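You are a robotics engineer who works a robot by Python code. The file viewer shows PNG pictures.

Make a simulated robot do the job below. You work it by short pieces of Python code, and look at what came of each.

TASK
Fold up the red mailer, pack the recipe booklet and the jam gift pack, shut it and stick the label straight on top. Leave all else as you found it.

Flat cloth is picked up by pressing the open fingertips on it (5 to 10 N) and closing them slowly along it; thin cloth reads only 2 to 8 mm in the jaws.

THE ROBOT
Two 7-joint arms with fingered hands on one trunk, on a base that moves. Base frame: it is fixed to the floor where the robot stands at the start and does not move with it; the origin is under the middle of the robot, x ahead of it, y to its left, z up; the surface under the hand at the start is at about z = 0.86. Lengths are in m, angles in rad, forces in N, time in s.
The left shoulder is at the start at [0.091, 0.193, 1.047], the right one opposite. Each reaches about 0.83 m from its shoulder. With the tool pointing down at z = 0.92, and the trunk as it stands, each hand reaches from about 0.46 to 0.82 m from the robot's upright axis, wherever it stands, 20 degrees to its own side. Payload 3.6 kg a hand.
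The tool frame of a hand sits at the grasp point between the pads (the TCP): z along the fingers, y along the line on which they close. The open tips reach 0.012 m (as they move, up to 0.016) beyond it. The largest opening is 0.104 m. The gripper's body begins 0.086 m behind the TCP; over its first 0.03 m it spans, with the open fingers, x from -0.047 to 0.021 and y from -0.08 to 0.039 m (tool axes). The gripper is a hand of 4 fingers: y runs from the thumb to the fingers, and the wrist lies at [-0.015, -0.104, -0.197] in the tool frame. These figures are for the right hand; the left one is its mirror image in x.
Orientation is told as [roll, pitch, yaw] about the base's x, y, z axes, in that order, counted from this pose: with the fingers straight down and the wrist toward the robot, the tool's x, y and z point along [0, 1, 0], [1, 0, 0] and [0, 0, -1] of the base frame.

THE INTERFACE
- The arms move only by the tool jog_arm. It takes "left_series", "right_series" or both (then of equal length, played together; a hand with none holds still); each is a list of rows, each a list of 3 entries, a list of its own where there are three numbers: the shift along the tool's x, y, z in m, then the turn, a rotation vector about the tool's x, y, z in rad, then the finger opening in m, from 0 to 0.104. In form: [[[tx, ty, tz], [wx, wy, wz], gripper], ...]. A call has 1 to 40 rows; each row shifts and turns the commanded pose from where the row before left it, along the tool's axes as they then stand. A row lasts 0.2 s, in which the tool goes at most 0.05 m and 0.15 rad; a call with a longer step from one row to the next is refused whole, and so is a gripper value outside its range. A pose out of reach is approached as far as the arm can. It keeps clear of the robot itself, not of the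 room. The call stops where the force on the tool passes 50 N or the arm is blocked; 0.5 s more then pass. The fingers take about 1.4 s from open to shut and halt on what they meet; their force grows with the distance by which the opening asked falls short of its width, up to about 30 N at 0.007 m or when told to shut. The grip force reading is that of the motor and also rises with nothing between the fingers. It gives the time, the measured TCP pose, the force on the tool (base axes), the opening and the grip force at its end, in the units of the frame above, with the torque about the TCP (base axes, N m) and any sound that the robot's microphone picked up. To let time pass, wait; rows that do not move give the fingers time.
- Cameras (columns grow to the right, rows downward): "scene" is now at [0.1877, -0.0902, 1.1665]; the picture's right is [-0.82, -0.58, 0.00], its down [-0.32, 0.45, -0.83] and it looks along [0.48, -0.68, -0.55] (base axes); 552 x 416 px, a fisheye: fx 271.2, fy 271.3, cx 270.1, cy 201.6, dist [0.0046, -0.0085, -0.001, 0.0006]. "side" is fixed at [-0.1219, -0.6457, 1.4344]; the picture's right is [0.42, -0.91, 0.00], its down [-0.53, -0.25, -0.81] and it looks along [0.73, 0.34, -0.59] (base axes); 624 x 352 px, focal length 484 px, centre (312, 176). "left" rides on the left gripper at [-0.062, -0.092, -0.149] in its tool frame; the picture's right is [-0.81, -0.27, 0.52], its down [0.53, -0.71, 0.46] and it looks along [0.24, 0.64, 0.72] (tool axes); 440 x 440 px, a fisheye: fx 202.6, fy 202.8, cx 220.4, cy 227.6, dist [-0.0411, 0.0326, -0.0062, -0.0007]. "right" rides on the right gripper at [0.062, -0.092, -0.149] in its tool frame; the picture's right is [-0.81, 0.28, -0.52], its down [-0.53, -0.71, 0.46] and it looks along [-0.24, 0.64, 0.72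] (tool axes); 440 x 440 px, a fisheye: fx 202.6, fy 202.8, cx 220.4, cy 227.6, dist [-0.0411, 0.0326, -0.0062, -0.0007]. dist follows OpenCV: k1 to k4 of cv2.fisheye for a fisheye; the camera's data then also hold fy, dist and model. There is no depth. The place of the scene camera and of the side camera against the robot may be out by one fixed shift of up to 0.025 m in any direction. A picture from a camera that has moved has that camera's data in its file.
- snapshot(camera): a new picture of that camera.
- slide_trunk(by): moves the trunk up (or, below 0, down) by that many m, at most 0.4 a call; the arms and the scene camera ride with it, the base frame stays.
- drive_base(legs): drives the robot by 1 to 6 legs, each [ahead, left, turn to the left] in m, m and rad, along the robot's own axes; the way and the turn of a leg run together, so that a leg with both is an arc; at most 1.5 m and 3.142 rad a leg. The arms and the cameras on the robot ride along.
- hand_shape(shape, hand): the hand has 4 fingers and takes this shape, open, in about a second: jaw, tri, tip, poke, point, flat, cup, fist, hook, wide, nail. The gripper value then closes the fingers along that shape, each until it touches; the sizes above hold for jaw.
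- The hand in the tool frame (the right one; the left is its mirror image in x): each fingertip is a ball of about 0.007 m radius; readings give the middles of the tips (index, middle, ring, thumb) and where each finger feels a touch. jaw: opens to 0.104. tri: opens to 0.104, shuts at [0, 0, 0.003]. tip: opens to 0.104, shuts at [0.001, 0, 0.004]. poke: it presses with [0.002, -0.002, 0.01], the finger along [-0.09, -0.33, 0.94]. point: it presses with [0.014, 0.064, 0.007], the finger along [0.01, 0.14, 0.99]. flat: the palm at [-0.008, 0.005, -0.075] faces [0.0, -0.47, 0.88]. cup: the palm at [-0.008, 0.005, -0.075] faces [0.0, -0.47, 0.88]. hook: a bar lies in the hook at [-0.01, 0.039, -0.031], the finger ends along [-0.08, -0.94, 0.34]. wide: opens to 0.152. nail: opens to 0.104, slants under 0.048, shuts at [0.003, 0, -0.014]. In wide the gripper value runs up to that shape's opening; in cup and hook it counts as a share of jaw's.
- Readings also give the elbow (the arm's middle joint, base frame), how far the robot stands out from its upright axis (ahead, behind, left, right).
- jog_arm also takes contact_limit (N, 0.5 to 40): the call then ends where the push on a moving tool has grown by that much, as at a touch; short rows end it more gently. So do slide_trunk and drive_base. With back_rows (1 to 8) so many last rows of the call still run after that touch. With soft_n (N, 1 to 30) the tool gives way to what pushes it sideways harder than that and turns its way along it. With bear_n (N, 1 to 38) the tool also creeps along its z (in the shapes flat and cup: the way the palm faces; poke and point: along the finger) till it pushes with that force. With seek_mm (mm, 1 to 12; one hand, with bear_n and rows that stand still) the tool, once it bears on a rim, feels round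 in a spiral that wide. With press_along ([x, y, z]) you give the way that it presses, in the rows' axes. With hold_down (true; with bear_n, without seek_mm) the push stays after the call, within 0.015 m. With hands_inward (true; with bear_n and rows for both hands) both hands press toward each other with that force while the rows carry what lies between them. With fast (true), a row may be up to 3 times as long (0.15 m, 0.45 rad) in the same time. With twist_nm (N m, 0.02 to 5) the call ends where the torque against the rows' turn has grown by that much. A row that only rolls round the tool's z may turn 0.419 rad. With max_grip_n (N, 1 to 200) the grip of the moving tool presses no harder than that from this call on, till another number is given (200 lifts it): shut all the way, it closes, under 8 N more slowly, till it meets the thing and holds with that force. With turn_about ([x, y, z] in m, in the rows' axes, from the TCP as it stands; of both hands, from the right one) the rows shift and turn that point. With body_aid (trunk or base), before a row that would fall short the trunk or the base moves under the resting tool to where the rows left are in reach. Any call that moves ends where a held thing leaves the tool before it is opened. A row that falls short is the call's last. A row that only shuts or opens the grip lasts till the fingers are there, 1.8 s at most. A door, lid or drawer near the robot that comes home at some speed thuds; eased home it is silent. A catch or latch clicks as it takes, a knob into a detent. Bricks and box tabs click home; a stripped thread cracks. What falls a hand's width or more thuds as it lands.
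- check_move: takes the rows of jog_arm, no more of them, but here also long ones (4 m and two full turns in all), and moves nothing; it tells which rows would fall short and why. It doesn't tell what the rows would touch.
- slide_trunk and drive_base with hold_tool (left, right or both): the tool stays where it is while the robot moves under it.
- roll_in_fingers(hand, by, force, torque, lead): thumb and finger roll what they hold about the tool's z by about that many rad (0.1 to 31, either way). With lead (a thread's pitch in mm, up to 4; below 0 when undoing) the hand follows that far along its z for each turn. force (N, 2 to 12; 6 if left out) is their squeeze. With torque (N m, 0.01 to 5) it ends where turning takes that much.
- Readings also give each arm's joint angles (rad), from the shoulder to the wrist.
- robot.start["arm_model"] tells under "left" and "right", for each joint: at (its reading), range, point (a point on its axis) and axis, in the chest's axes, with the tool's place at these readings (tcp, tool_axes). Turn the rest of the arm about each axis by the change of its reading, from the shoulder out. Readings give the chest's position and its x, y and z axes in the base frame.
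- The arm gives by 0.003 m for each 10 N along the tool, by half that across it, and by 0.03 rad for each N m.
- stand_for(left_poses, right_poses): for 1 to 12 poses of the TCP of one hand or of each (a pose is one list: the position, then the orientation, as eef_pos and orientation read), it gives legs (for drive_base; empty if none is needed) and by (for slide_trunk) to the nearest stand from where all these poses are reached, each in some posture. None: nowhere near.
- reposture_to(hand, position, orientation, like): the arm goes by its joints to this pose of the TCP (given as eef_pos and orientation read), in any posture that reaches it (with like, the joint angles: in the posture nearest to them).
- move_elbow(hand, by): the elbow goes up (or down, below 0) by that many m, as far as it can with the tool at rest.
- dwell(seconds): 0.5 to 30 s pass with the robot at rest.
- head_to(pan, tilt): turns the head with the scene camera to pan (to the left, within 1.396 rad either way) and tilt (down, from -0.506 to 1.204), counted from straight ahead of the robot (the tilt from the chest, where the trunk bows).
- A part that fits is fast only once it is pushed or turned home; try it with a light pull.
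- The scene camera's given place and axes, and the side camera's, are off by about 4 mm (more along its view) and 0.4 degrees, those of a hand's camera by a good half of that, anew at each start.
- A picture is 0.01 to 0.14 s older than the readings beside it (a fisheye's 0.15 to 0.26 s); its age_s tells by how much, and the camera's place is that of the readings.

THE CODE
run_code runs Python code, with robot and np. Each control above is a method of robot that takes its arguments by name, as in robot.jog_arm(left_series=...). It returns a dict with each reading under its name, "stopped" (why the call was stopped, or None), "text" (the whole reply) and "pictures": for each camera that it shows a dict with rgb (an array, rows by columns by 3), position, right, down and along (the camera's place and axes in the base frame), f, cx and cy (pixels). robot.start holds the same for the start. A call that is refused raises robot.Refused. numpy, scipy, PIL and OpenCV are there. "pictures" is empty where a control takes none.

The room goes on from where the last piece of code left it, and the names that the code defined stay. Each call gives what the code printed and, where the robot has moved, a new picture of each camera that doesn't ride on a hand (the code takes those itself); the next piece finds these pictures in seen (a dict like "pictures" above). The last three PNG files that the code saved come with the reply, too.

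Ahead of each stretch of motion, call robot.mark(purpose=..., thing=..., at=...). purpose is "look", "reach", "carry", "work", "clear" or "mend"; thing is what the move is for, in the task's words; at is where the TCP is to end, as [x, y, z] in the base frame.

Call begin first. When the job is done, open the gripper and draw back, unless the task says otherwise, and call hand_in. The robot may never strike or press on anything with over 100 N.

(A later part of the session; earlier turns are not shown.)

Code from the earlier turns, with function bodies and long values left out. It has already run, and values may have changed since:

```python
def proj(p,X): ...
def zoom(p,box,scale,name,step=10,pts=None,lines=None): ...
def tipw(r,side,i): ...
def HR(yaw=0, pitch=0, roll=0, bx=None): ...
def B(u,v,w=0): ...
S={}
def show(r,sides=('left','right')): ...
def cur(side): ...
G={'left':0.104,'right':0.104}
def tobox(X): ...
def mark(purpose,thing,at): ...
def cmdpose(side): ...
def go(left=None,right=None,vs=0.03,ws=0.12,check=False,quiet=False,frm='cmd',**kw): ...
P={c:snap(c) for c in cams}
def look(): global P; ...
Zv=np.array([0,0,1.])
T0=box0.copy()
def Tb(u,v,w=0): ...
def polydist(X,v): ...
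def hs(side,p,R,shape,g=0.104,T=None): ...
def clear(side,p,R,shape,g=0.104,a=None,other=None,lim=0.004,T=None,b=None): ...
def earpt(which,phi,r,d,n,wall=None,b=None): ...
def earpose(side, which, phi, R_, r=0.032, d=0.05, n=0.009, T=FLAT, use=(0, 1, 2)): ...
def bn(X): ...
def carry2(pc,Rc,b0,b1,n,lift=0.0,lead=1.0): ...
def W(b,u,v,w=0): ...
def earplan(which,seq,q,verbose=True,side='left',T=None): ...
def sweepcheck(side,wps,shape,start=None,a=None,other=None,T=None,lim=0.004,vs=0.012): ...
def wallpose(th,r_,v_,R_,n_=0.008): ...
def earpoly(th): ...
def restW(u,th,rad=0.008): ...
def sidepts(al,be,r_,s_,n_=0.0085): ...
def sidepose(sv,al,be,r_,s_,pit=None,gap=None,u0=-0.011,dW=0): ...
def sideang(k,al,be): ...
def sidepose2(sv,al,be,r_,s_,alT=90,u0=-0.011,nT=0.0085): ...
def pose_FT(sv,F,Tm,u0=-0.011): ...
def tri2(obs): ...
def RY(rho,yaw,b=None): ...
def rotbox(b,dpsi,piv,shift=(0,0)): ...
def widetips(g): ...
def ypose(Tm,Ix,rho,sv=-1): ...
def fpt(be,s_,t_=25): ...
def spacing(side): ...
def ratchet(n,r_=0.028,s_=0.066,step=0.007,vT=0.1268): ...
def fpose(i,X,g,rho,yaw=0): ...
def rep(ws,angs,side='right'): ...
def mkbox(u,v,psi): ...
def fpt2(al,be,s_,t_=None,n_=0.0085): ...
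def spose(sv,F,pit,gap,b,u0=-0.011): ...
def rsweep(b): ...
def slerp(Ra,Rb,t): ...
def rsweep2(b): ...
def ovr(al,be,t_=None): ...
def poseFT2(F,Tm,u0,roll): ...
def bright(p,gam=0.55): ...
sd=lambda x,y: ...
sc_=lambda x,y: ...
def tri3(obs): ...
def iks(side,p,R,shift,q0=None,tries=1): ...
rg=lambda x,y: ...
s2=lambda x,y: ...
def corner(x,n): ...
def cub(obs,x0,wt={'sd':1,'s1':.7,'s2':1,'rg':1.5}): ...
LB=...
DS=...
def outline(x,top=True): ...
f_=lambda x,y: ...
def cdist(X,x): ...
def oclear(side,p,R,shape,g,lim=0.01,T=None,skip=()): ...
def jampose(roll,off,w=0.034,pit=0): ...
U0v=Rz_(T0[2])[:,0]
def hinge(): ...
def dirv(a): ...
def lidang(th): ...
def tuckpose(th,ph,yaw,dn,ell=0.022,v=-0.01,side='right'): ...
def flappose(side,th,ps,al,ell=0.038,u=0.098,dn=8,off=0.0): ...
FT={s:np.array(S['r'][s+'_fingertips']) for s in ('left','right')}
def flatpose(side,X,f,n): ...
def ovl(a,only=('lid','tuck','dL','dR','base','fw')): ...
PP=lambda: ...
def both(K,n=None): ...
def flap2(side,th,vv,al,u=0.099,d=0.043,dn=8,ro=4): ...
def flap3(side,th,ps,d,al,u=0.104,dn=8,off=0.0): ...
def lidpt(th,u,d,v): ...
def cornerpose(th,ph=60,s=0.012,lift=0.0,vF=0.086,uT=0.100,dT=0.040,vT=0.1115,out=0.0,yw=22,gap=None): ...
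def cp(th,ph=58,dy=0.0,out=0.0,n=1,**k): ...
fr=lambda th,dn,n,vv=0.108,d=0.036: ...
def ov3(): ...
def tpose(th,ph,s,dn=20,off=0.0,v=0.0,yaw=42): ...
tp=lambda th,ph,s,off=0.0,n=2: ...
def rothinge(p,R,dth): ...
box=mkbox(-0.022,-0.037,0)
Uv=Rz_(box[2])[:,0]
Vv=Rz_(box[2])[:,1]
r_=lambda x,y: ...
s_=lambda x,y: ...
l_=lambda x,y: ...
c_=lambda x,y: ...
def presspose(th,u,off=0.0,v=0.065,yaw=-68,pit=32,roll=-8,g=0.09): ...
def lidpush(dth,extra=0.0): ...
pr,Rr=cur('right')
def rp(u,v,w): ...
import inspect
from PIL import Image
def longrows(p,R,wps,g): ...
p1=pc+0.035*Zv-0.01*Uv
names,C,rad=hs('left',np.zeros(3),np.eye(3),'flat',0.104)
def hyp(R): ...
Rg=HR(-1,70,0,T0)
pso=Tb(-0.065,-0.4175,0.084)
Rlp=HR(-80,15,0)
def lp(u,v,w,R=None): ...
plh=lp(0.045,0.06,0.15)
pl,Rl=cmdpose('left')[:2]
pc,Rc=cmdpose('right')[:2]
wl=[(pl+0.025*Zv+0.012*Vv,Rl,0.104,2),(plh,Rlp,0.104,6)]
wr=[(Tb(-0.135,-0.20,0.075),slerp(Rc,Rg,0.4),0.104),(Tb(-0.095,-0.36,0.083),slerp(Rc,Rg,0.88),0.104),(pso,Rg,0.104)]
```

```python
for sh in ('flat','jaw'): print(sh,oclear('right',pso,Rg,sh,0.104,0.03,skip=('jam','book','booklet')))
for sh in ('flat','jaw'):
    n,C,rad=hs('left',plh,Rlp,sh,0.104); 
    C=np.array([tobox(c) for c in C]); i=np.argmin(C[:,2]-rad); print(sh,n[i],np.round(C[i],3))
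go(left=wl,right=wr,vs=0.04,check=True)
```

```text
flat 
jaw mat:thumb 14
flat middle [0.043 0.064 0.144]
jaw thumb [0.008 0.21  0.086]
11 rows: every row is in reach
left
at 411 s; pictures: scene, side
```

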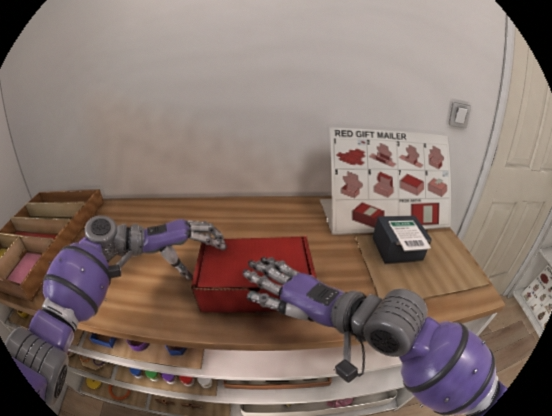

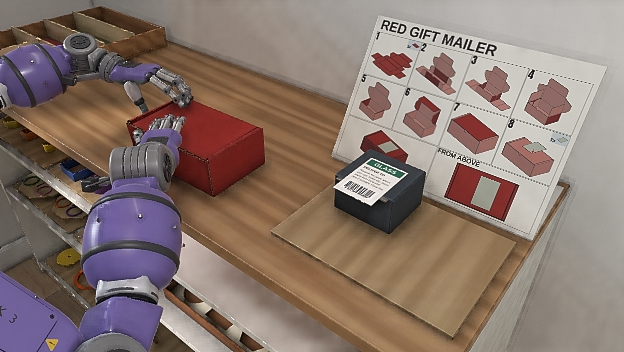

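```python
mark('reach','label',pso)
r=go(left=wl,right=wr,vs=0.04)
if not r['stopped']:
    S['r']=robot.hand_shape(shape='jaw',hand='right'); G['right']=0.104
    S['r']=robot.hand_shape(shape='flat',hand='left'); G['left']=0.104
    show(S['r'])
look()
Image.fromarray(np.hstack([P['left']['rgb'],P['right']['rgb']])).resize((1600,800),Image.LANCZOS).save('c.png')
```

```text
t 413.4 stopped: None
  left box [0.0178 0.1557 0.1032] rpy [-0.002, -0.261, -1.619] F [0.2 0.4 0.7] gap 0.1029 grip 0.2 q [ 1.4   0.52 -0.52  0.98  1.6  -1.48 -1.2 ]
  right box [-0.0483 -0.3775  0.0834] rpy [0.004, -1.229, -0.273] F [-0.4  0.1  0.5] gap 0.0 grip 0.2 q [0.28 0.48 0.11 1.66 0.37 0.31 0.13]
  | left joints allow a turn about the tool's z of: [0.349, -3.665]
  | right joints allow a turn about the tool's z of: [0.873, -4.014]
   err left [ 0.0004  0.002  -0.0003] 0.005
   err right [-0.0023  0.0016 -0.0006] 0.009
t 415.3 stopped: None
  left box [0.0176 0.1555 0.1032] rpy [-0.001, -0.26, -1.616] F [0.1 1.3 0.4] gap 0.0 grip 0.1 q [ 1.4   0.52 -0.52  0.98  1.6  -1.48 -1.2 ]
  right box [-0.0486 -0.3775  0.0834] rpy [-0.001, -1.228, -0.271] F [ 0.4  0.3 -0.2] gap 0.0955 grip 0.0 q [0.28 0.48 0.11 1.67 0.37 0.3  0.13]
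at 416 s; pictures: scene, side, c.png
```

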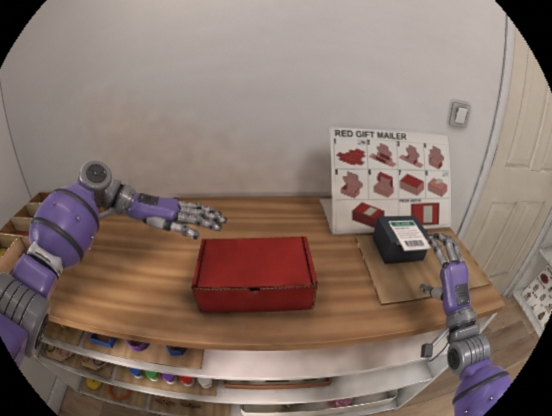

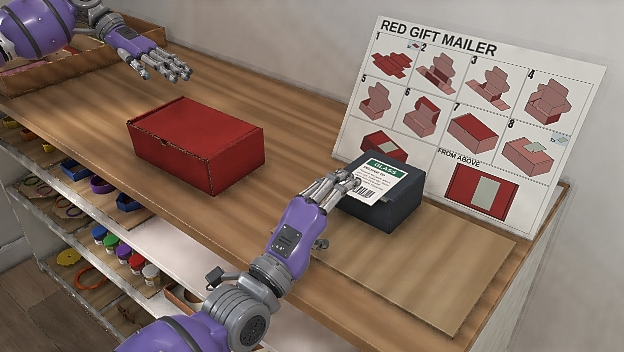

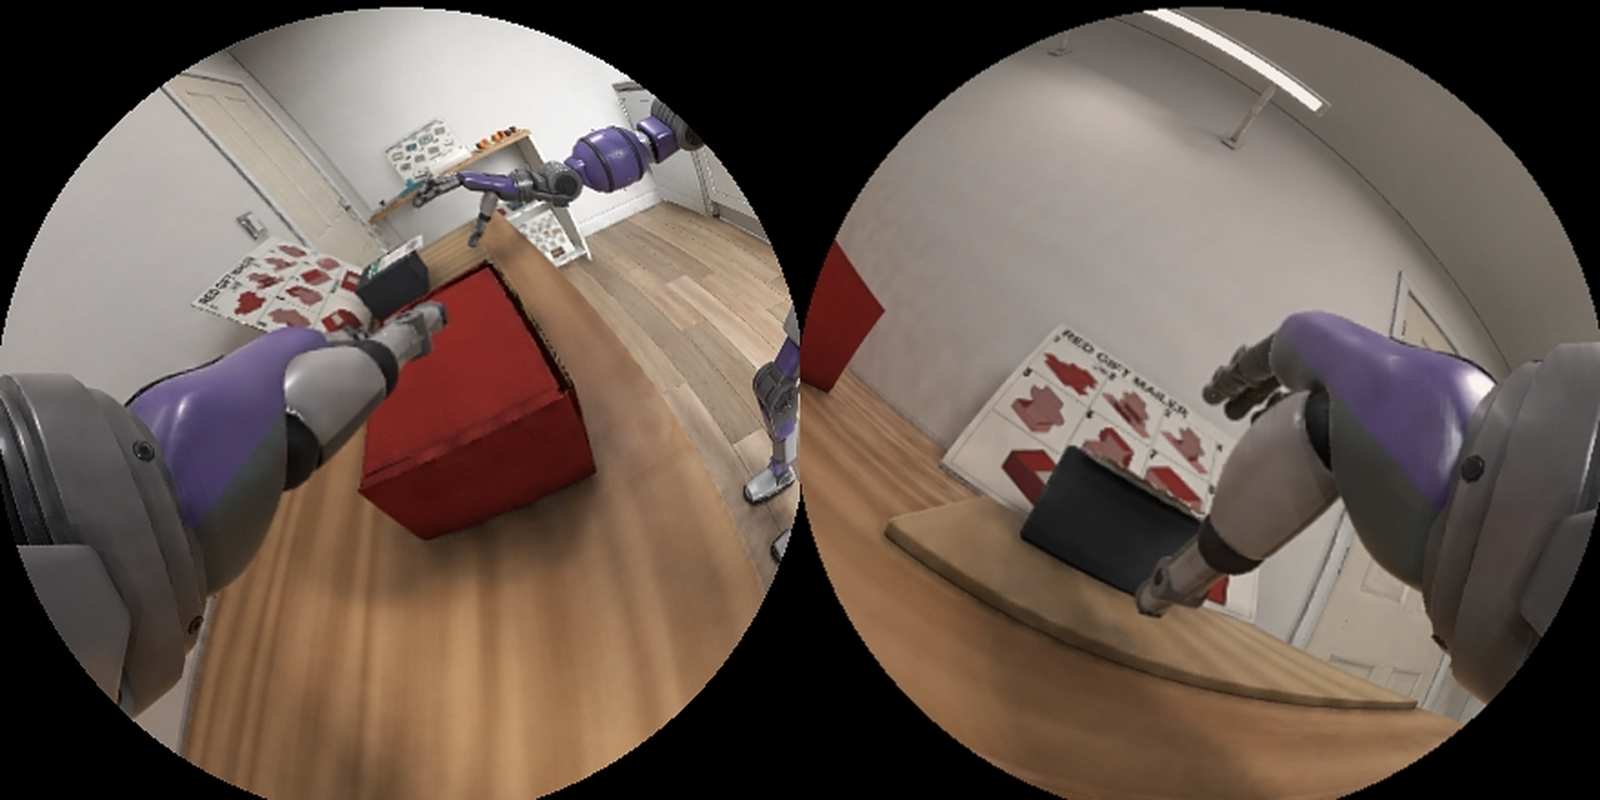

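```python
def cubpts(x,top=True):
    u,v,ps,lu,lv,w0,w1=x; c,s=np.cos(np.radians(ps)),np.sin(np.radians(ps))
    return [Tb(u+c*a*lu/2-s*b*lv/2,v+s*a*lu/2+c*b*lv/2,w1 if top else w0) for a,b in ((-1,1),(-1,-1),(1,-1),(1,1))]
def zz(p,bx,sc,name,polys=(),dots=(),g=1.0,step=10):
    from PIL import ImageDraw
    a=p['rgb'].astype(float)/255; a=(a**g*255).astype(np.uint8)
    im=Image.fromarray(a).crop(bx).resize(((bx[2]-bx[0])*sc,(bx[3]-bx[1])*sc),Image.BICUBIC); d=ImageDraw.Draw(im)
    f=lambda X:(lambda q:((q[0]+0.5-bx[0])*sc,(q[1]+0.5-bx[1])*sc))(np.ravel(proj(p,X)))
    for k,pl_ in enumerate(polys):
        col=['lime','cyan','yellow','magenta'][k%4]
        for i in range(len(pl_)):
            A_,B_=pl_[i],pl_[(i+1)%len(pl_)]
            d.line([f(A_+(B_-A_)*t) for t in np.linspace(0,1,9)],fill=col,width=1)
    for X in dots:
        x,y=f(X); d.ellipse([x-3,y-3,x+3,y+3],outline='yellow')
    for x in range(bx[0]-bx[0]%step+step,bx[2],step): d.text(((x+0.5-bx[0])*sc,0),'|%d'%x,fill='cyan')
    for y in range(bx[1]-bx[1]%step+step,bx[3],step): d.text((0,(y+0.5-bx[1])*sc-5),'-%d'%y,fill='cyan')
    if name: im.save(name)
    return im
print(LB,DS)
tp=[tipw(S['r'],'right',i) for i in range(4)]
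A1=zz(P['right'],(115,230,245,345),9,None,g=0.6); A2=zz(P['right'],(115,230,245,345),9,None,[cubpts(LB,False),cubpts(DS)],tp,g=0.6)
A1.save('a.png'); A2.save('b.png')
zz(P['left'],(185,85,285,180),11,'c.png',[],tp+cubpts(LB),g=0.8)
```

```text
[ 0.04544693 -0.41827055 -0.9809843   0.11533695  0.07698175  0.08
  0.08244976] [ 0.07464759 -0.418442   -1.02020032  0.10568185  0.11582165  0.00906297
  0.08047537]
at 416 s; pictures: a.png, b.png, c.png
```

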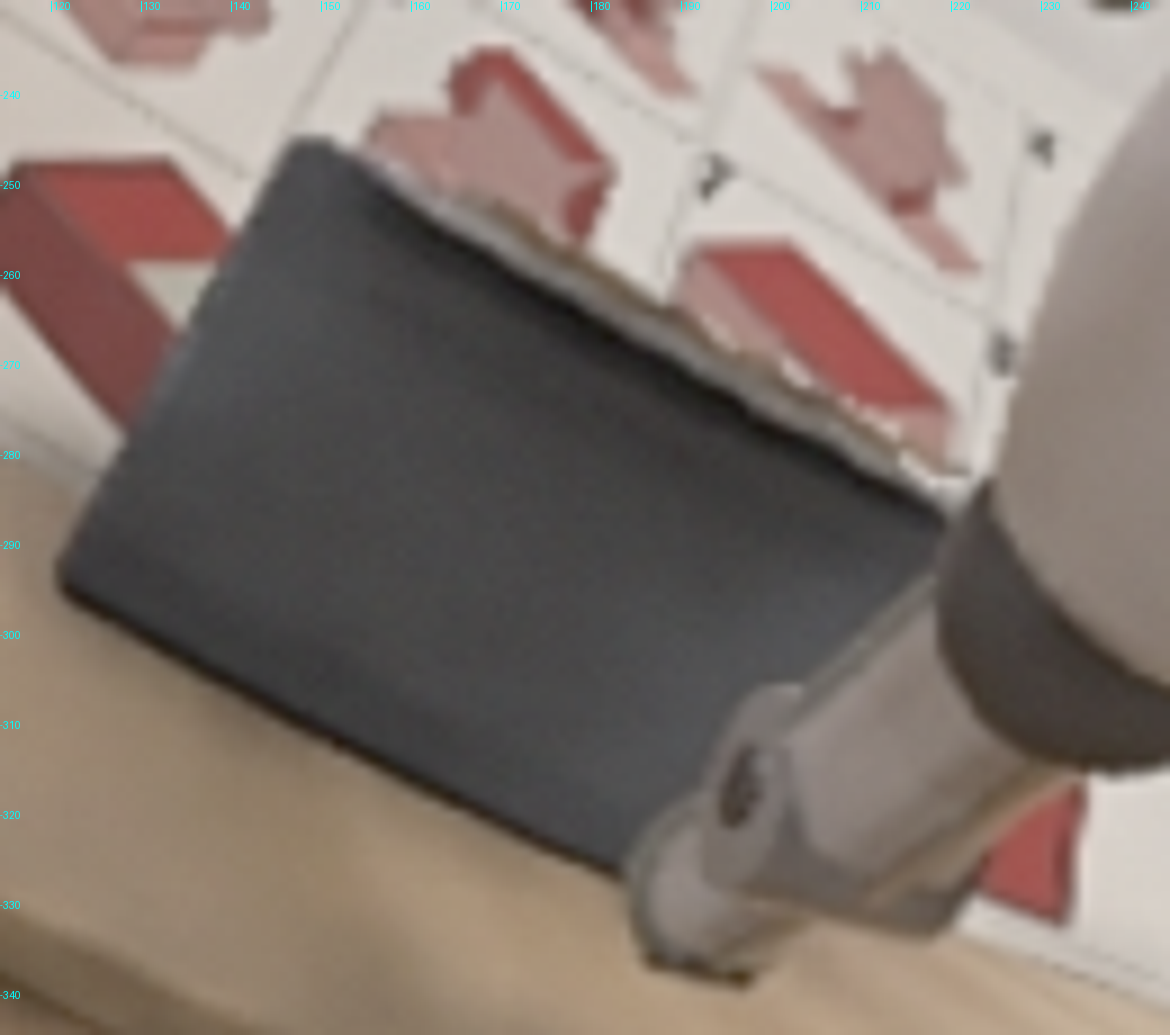

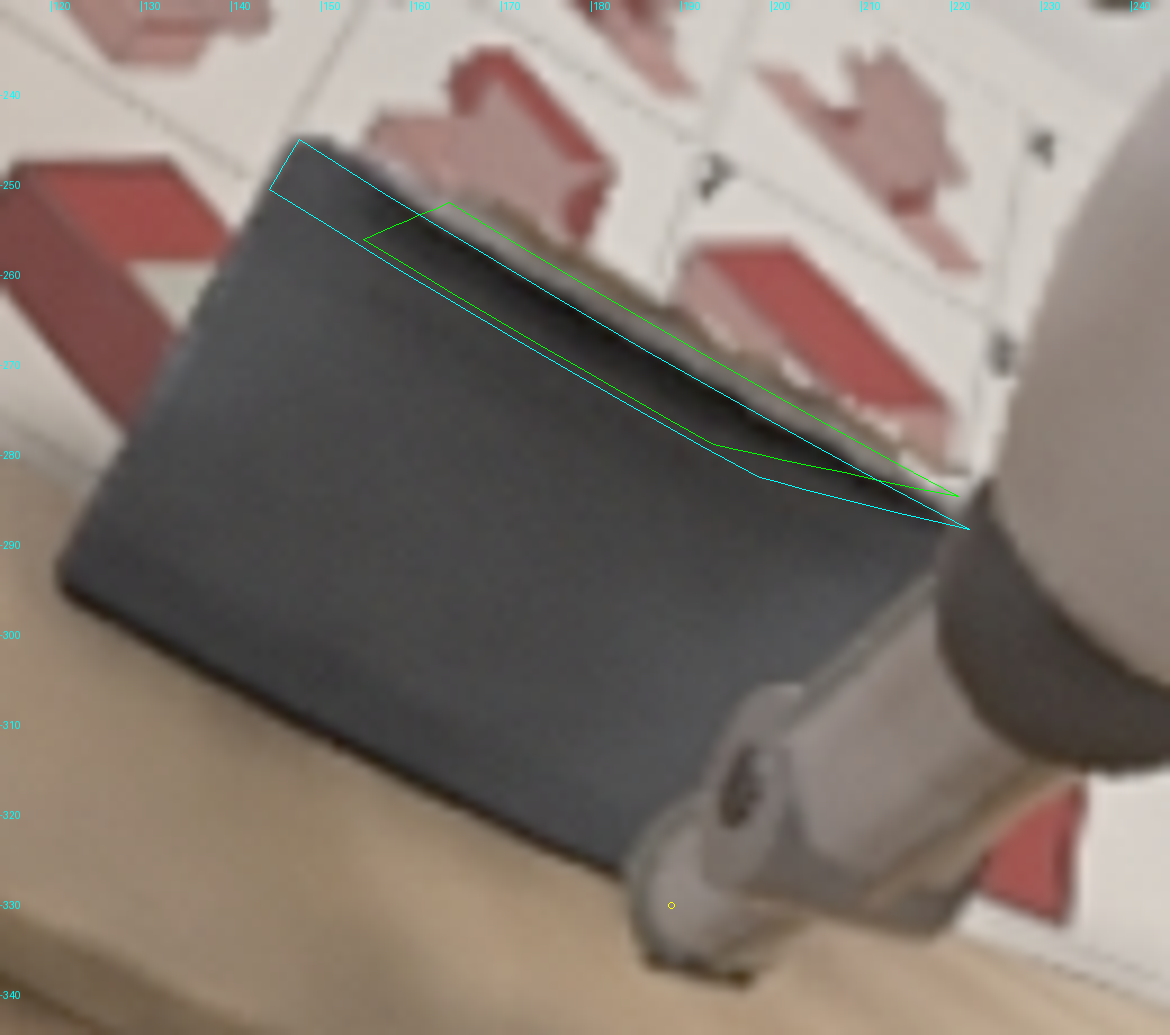

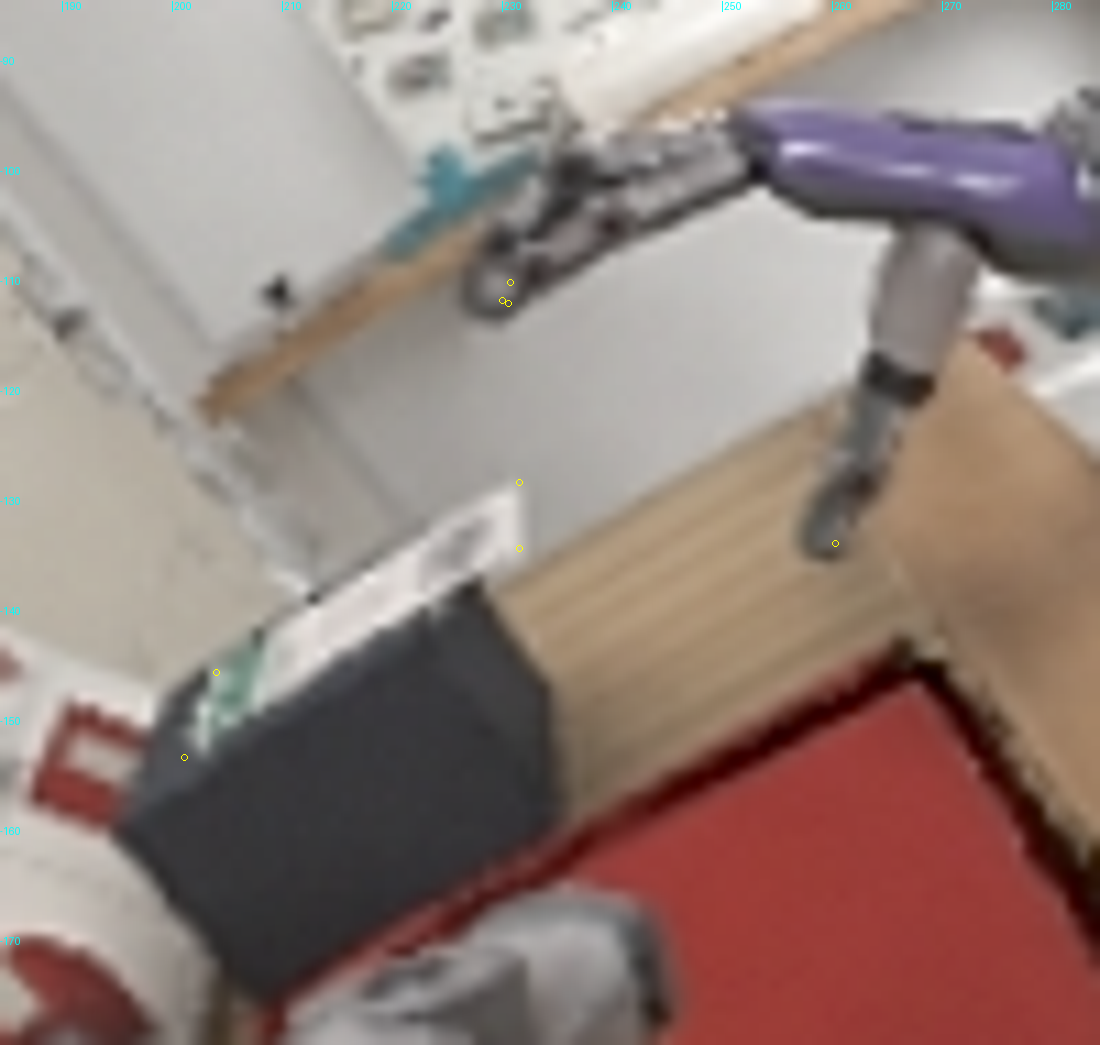

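```python
pg=Tb(-0.0005,-0.4185,0.0845)
mark('reach','label',pg)
pc,Rc=cmdpose('right')[:2]
r=go(right=[(pc+(pg-pc)*0.7,Rg,0.035,4),(pg,Rg,0.022,3)])
look()
print(bn(np.array(r['right_eef_pos']))); tp=[tipw(r,'right',i) for i in range(4)]
print([np.round(bn(t),4) for t in tp])
zz(P['right'],(130,200,260,320),8,'a.png',[],tp,g=0.6)
zz(P['left'],(185,95,275,175),11,'b.png',[],tp,g=0.8)
zz(P['side'],(310,140,430,245),9,'c.png',[],[],g=0.9)
```

```text
t 419.0 stopped: None
  left box [0.0178 0.1556 0.1031] rpy [-0.001, -0.262, -1.617] F [-0.3  0.2  0.3] gap 0.0 grip 0.0 q [ 1.4   0.52 -0.52  0.98  1.6  -1.48 -1.2 ]
  right box [ 0.0189 -0.3814  0.0836] rpy [0.002, -1.228, -0.261] F [-0.3  0.2 -0.4] gap 0.0219 grip 0.0 q [ 0.52  0.5  -0.02  1.42  0.35  0.33  0.16]
  | right joints allow a turn about the tool's z of: [0.873, -4.538]
   err right [ 0.0004 -0.0001 -0.0009] 0.009
[-8.74931135e-05 -4.18542914e-01  8.36000000e-02]
[array([ 0.0097, -0.4129,  0.0989]), array([ 0.0085, -0.4301,  0.0994]), array([ 0.0057, -0.4465,  0.101 ]), array([-0.0037, -0.4187,  0.0654])]
at 419 s; pictures: scene, side, a.png, b.png, c.png
```

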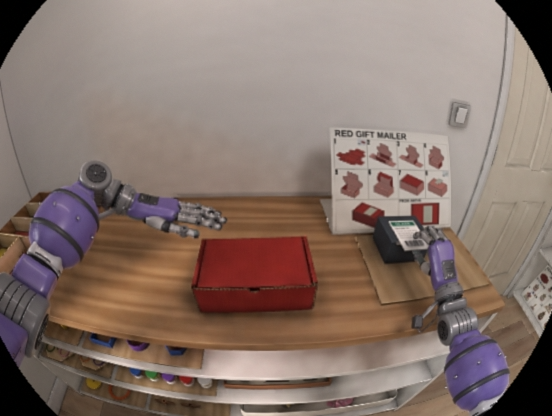

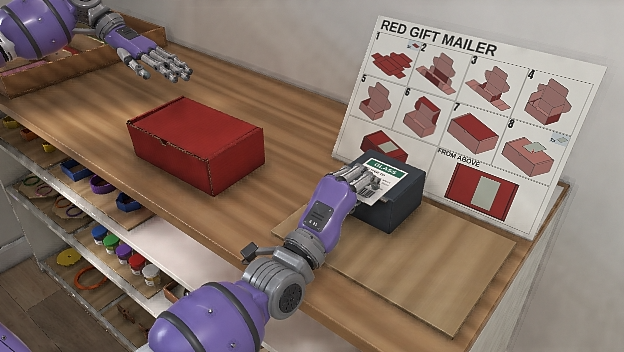

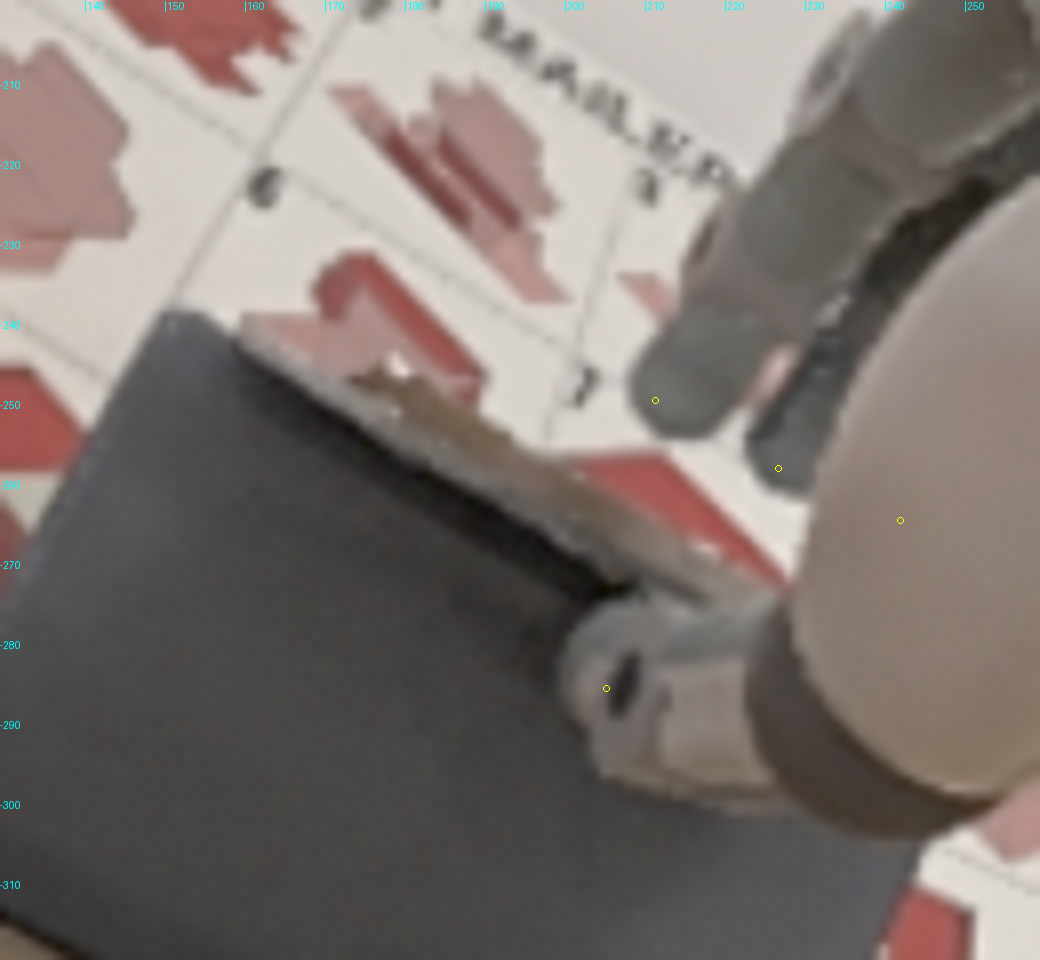

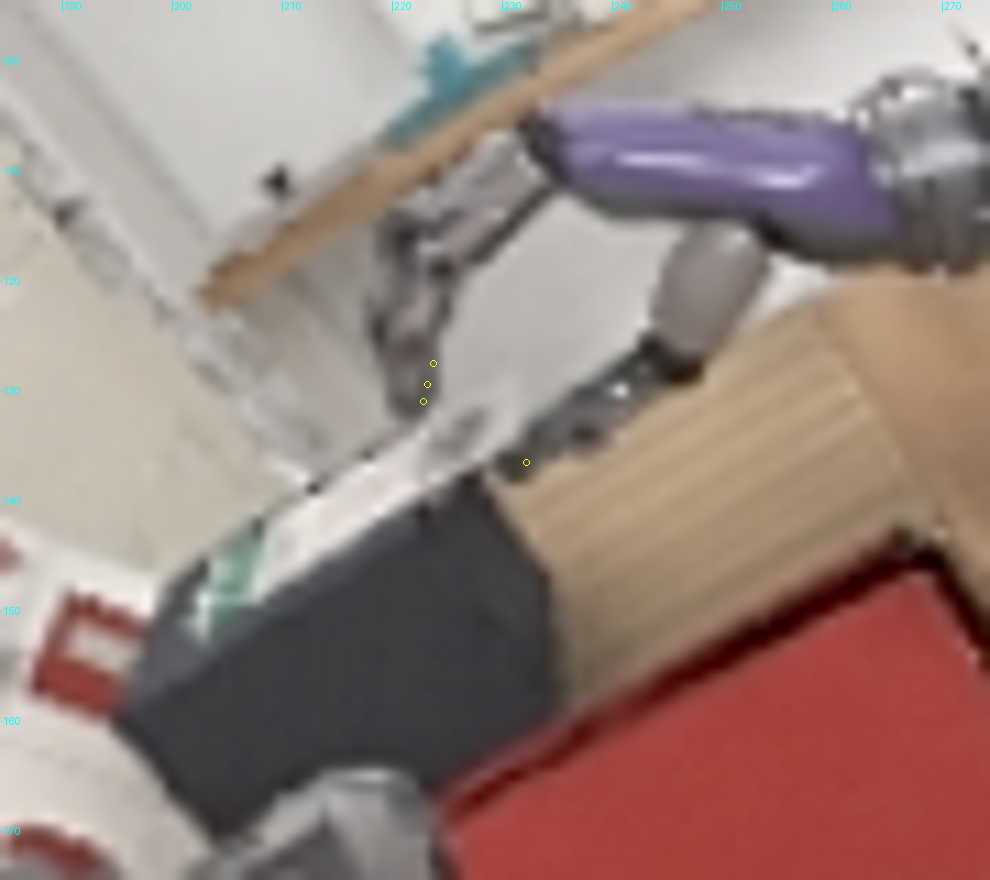

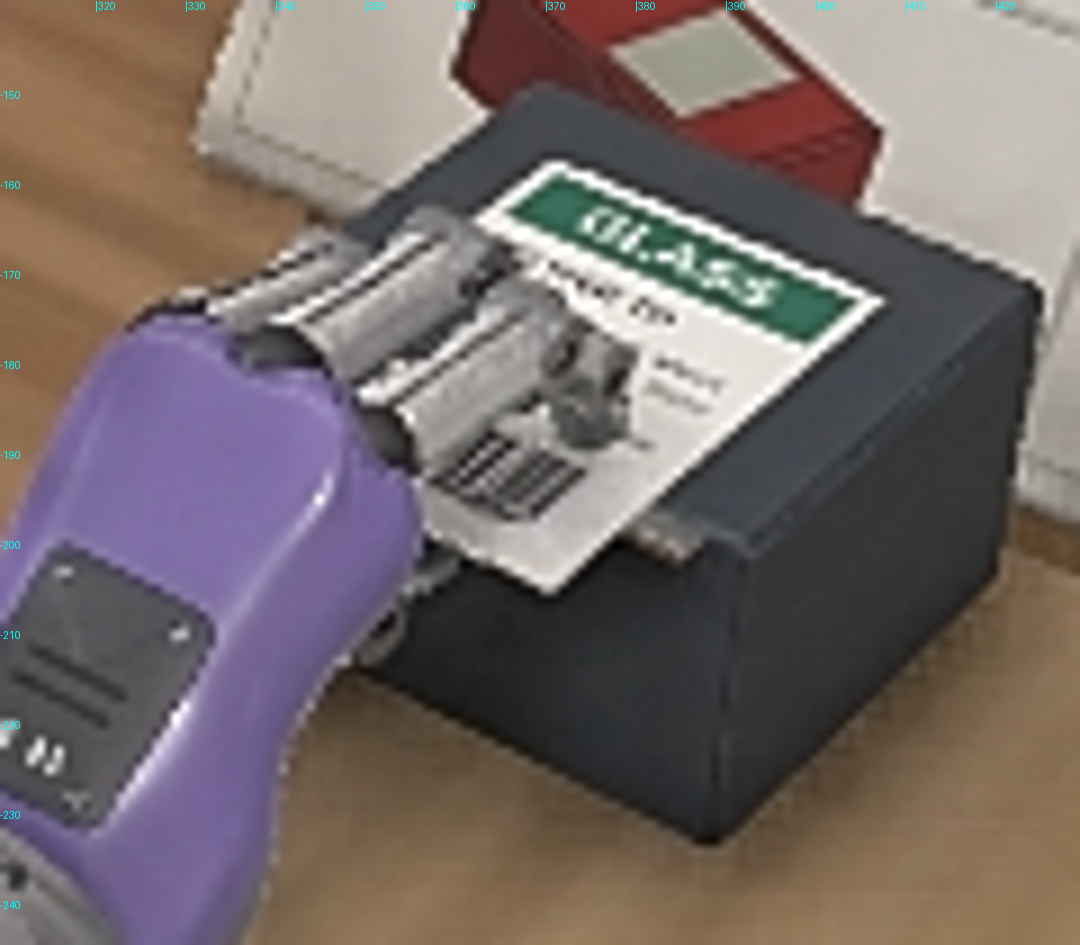

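```python
mark('reach','label',pg)
S['r']=robot.jog_arm(right_series=[[[0,0,0],[0,0,0],0.0]],max_grip_n=12); G['right']=0.0
show(S['r']); r=S['r']
look()
tp=[tipw(r,'right',i) for i in range(4)]
print([np.round(bn(t),4) for t in tp])
zz(P['right'],(130,200,260,320),8,'a.png',[],tp,g=0.6)
zz(P['left'],(185,95,275,175),11,'b.png',[],[],g=0.8)
zz(P['side'],(310,140,430,245),9,'c.png',[],[],g=0.9)
```

```text
t 420.3 stopped: None
  left box [0.0177 0.1556 0.1032] rpy [-0.001, -0.262, -1.617] F [ 0.4  1.3 -0.3] gap 0.0 grip 0.1 q [ 1.4   0.52 -0.52  0.98  1.6  -1.48 -1.2 ]
  right box [ 0.019  -0.3808  0.0849] rpy [0.0, -1.23, -0.264] F [0.5 0.  1.5] gap 0.0001 grip 12.2 q [ 0.52  0.5  -0.02  1.43  0.35  0.33  0.16]
  | left_mean force: [0.13, 0.12, -0.05]
  | right_mean force: [-0.08, -0.19, 0.39]
  | right_touch: [[0.0065, -0.0014, 0.005], [-0.011, -0.001, 0.0051], [-0.0272, -0.0029, 0.002], [-0.0004, -0.0017, 0.002]]
  | right joints allow a turn about the tool's z of: [0.873, -4.538]
[array([ 0.0054, -0.4122,  0.0858]), array([ 0.0037, -0.4289,  0.0881]), array([ 0.0015, -0.4446,  0.087 ]), array([-0.    , -0.4174,  0.0763])]
at 420 s; pictures: scene, side, a.png, b.png, c.png
```

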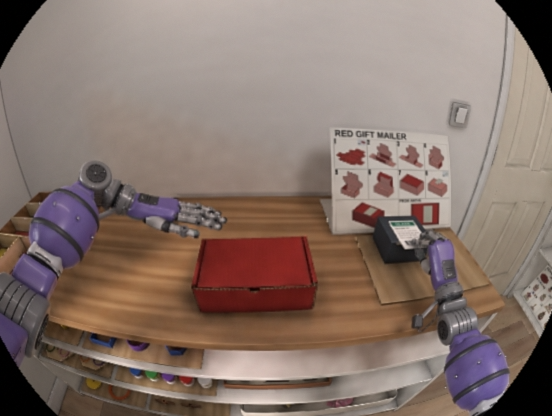

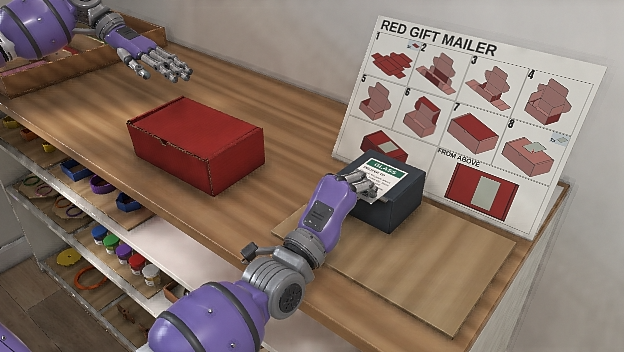

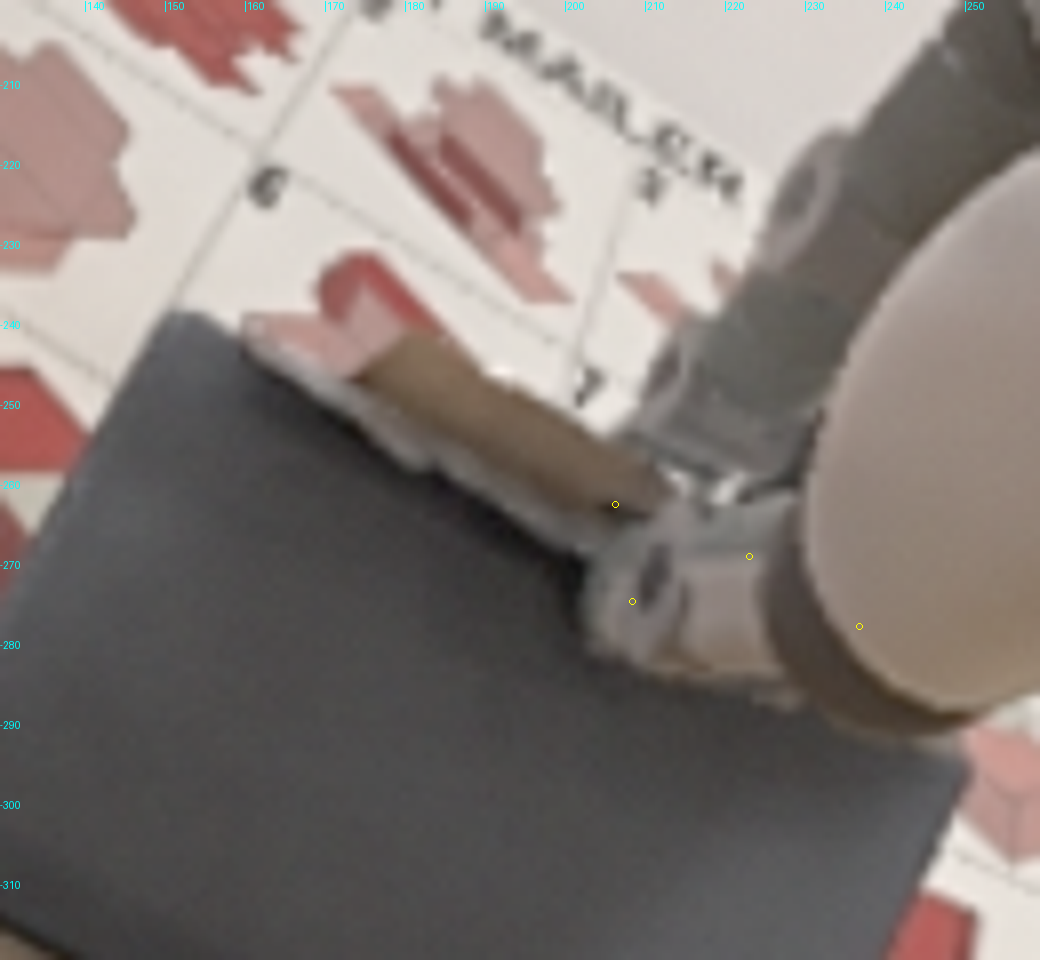

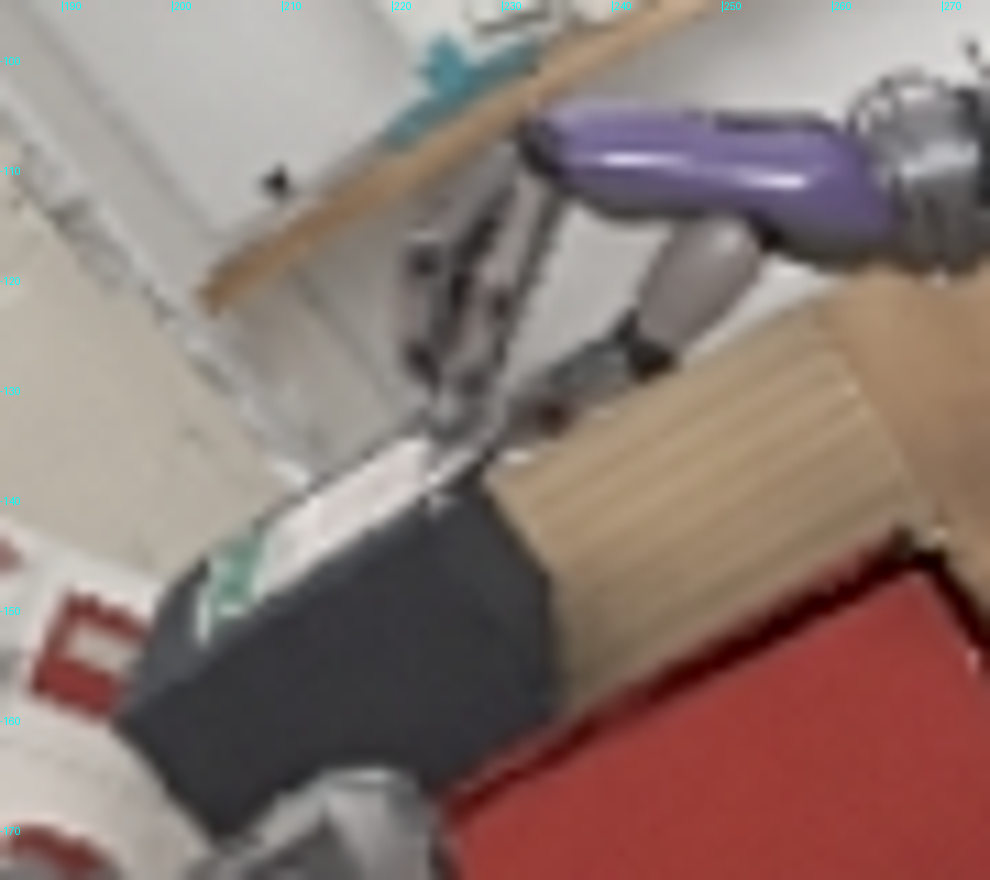

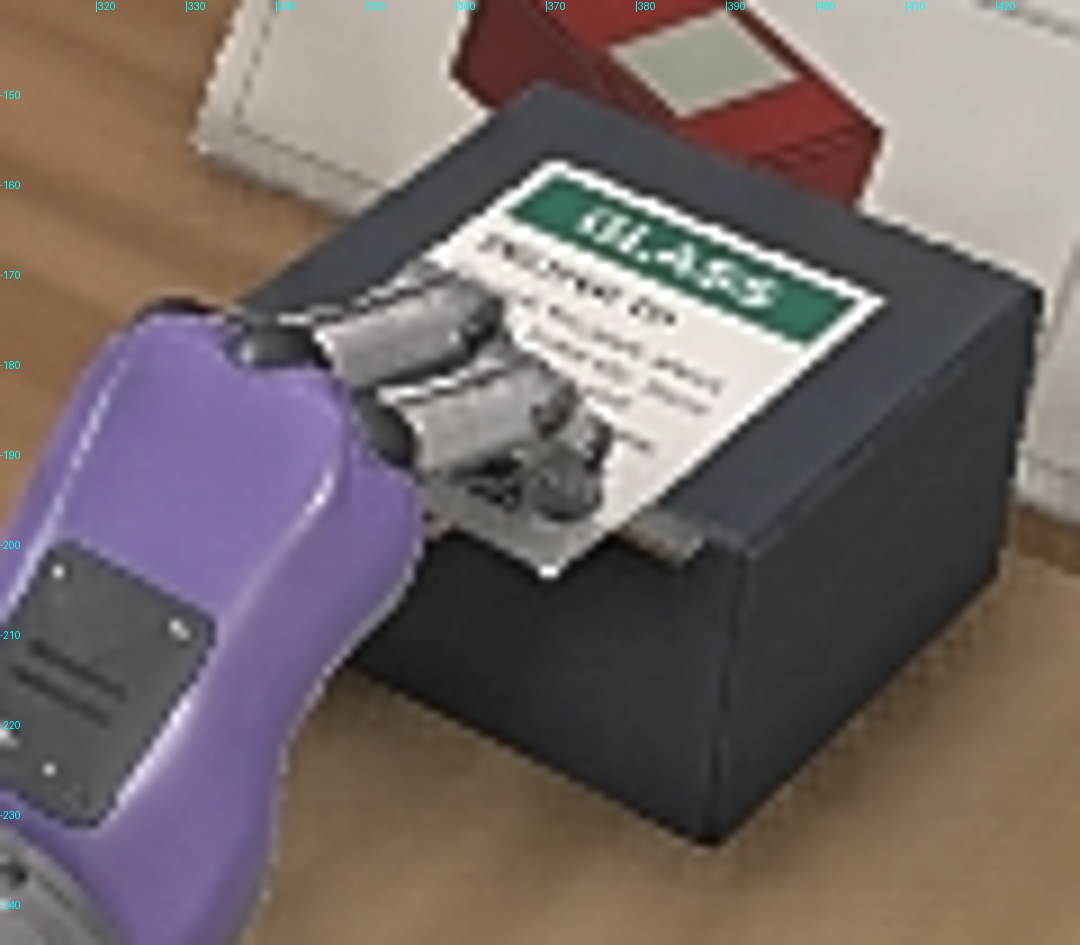

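```python
pc,Rc=cmdpose('right')[:2]
p1=pc+0.015*Zv+0.001*U0v; p2=pc+0.032*Zv+0.004*U0v
mark('work','label',p2)
r=go(right=[(p1,Rg,0.0,3),(p2,Rg,0.0,3)],contact_limit=6)
look()
zz(P['right'],(120,200,260,340),7,'a.png',[],[],g=0.6)
zz(P['left'],(180,90,275,175),11,'b.png',[],[],g=0.8)
zz(P['side'],(310,130,430,245),9,'c.png',[],[],g=0.9)
```

```text
t 422.0 stopped: None
  left box [0.0178 0.1552 0.1031] rpy [-0.001, -0.262, -1.617] F [-1.3 -0.8 -0.1] gap 0.0 grip 0.1 q [ 1.4   0.52 -0.52  0.98  1.6  -1.48 -1.2 ]
  right box [ 0.0219 -0.3804  0.1166] rpy [0.005, -1.22, -0.27] F [-0.6 -0.   0.2] gap 0.0001 grip 12.3 q [0.52 0.51 0.02 1.53 0.36 0.21 0.15]
  | right_touch: [[0.0057, -0.0022, 0.0046], [-0.0109, -0.0006, 0.0032], -, [0.0002, -0.0014, 0.003]]
  | right joints allow a turn about the tool's z of: [0.873, -4.363]
   err right [-0.0011  0.0006 -0.0003] 0.002
at 422 s; pictures: scene, side, a.png, b.png, c.png
```

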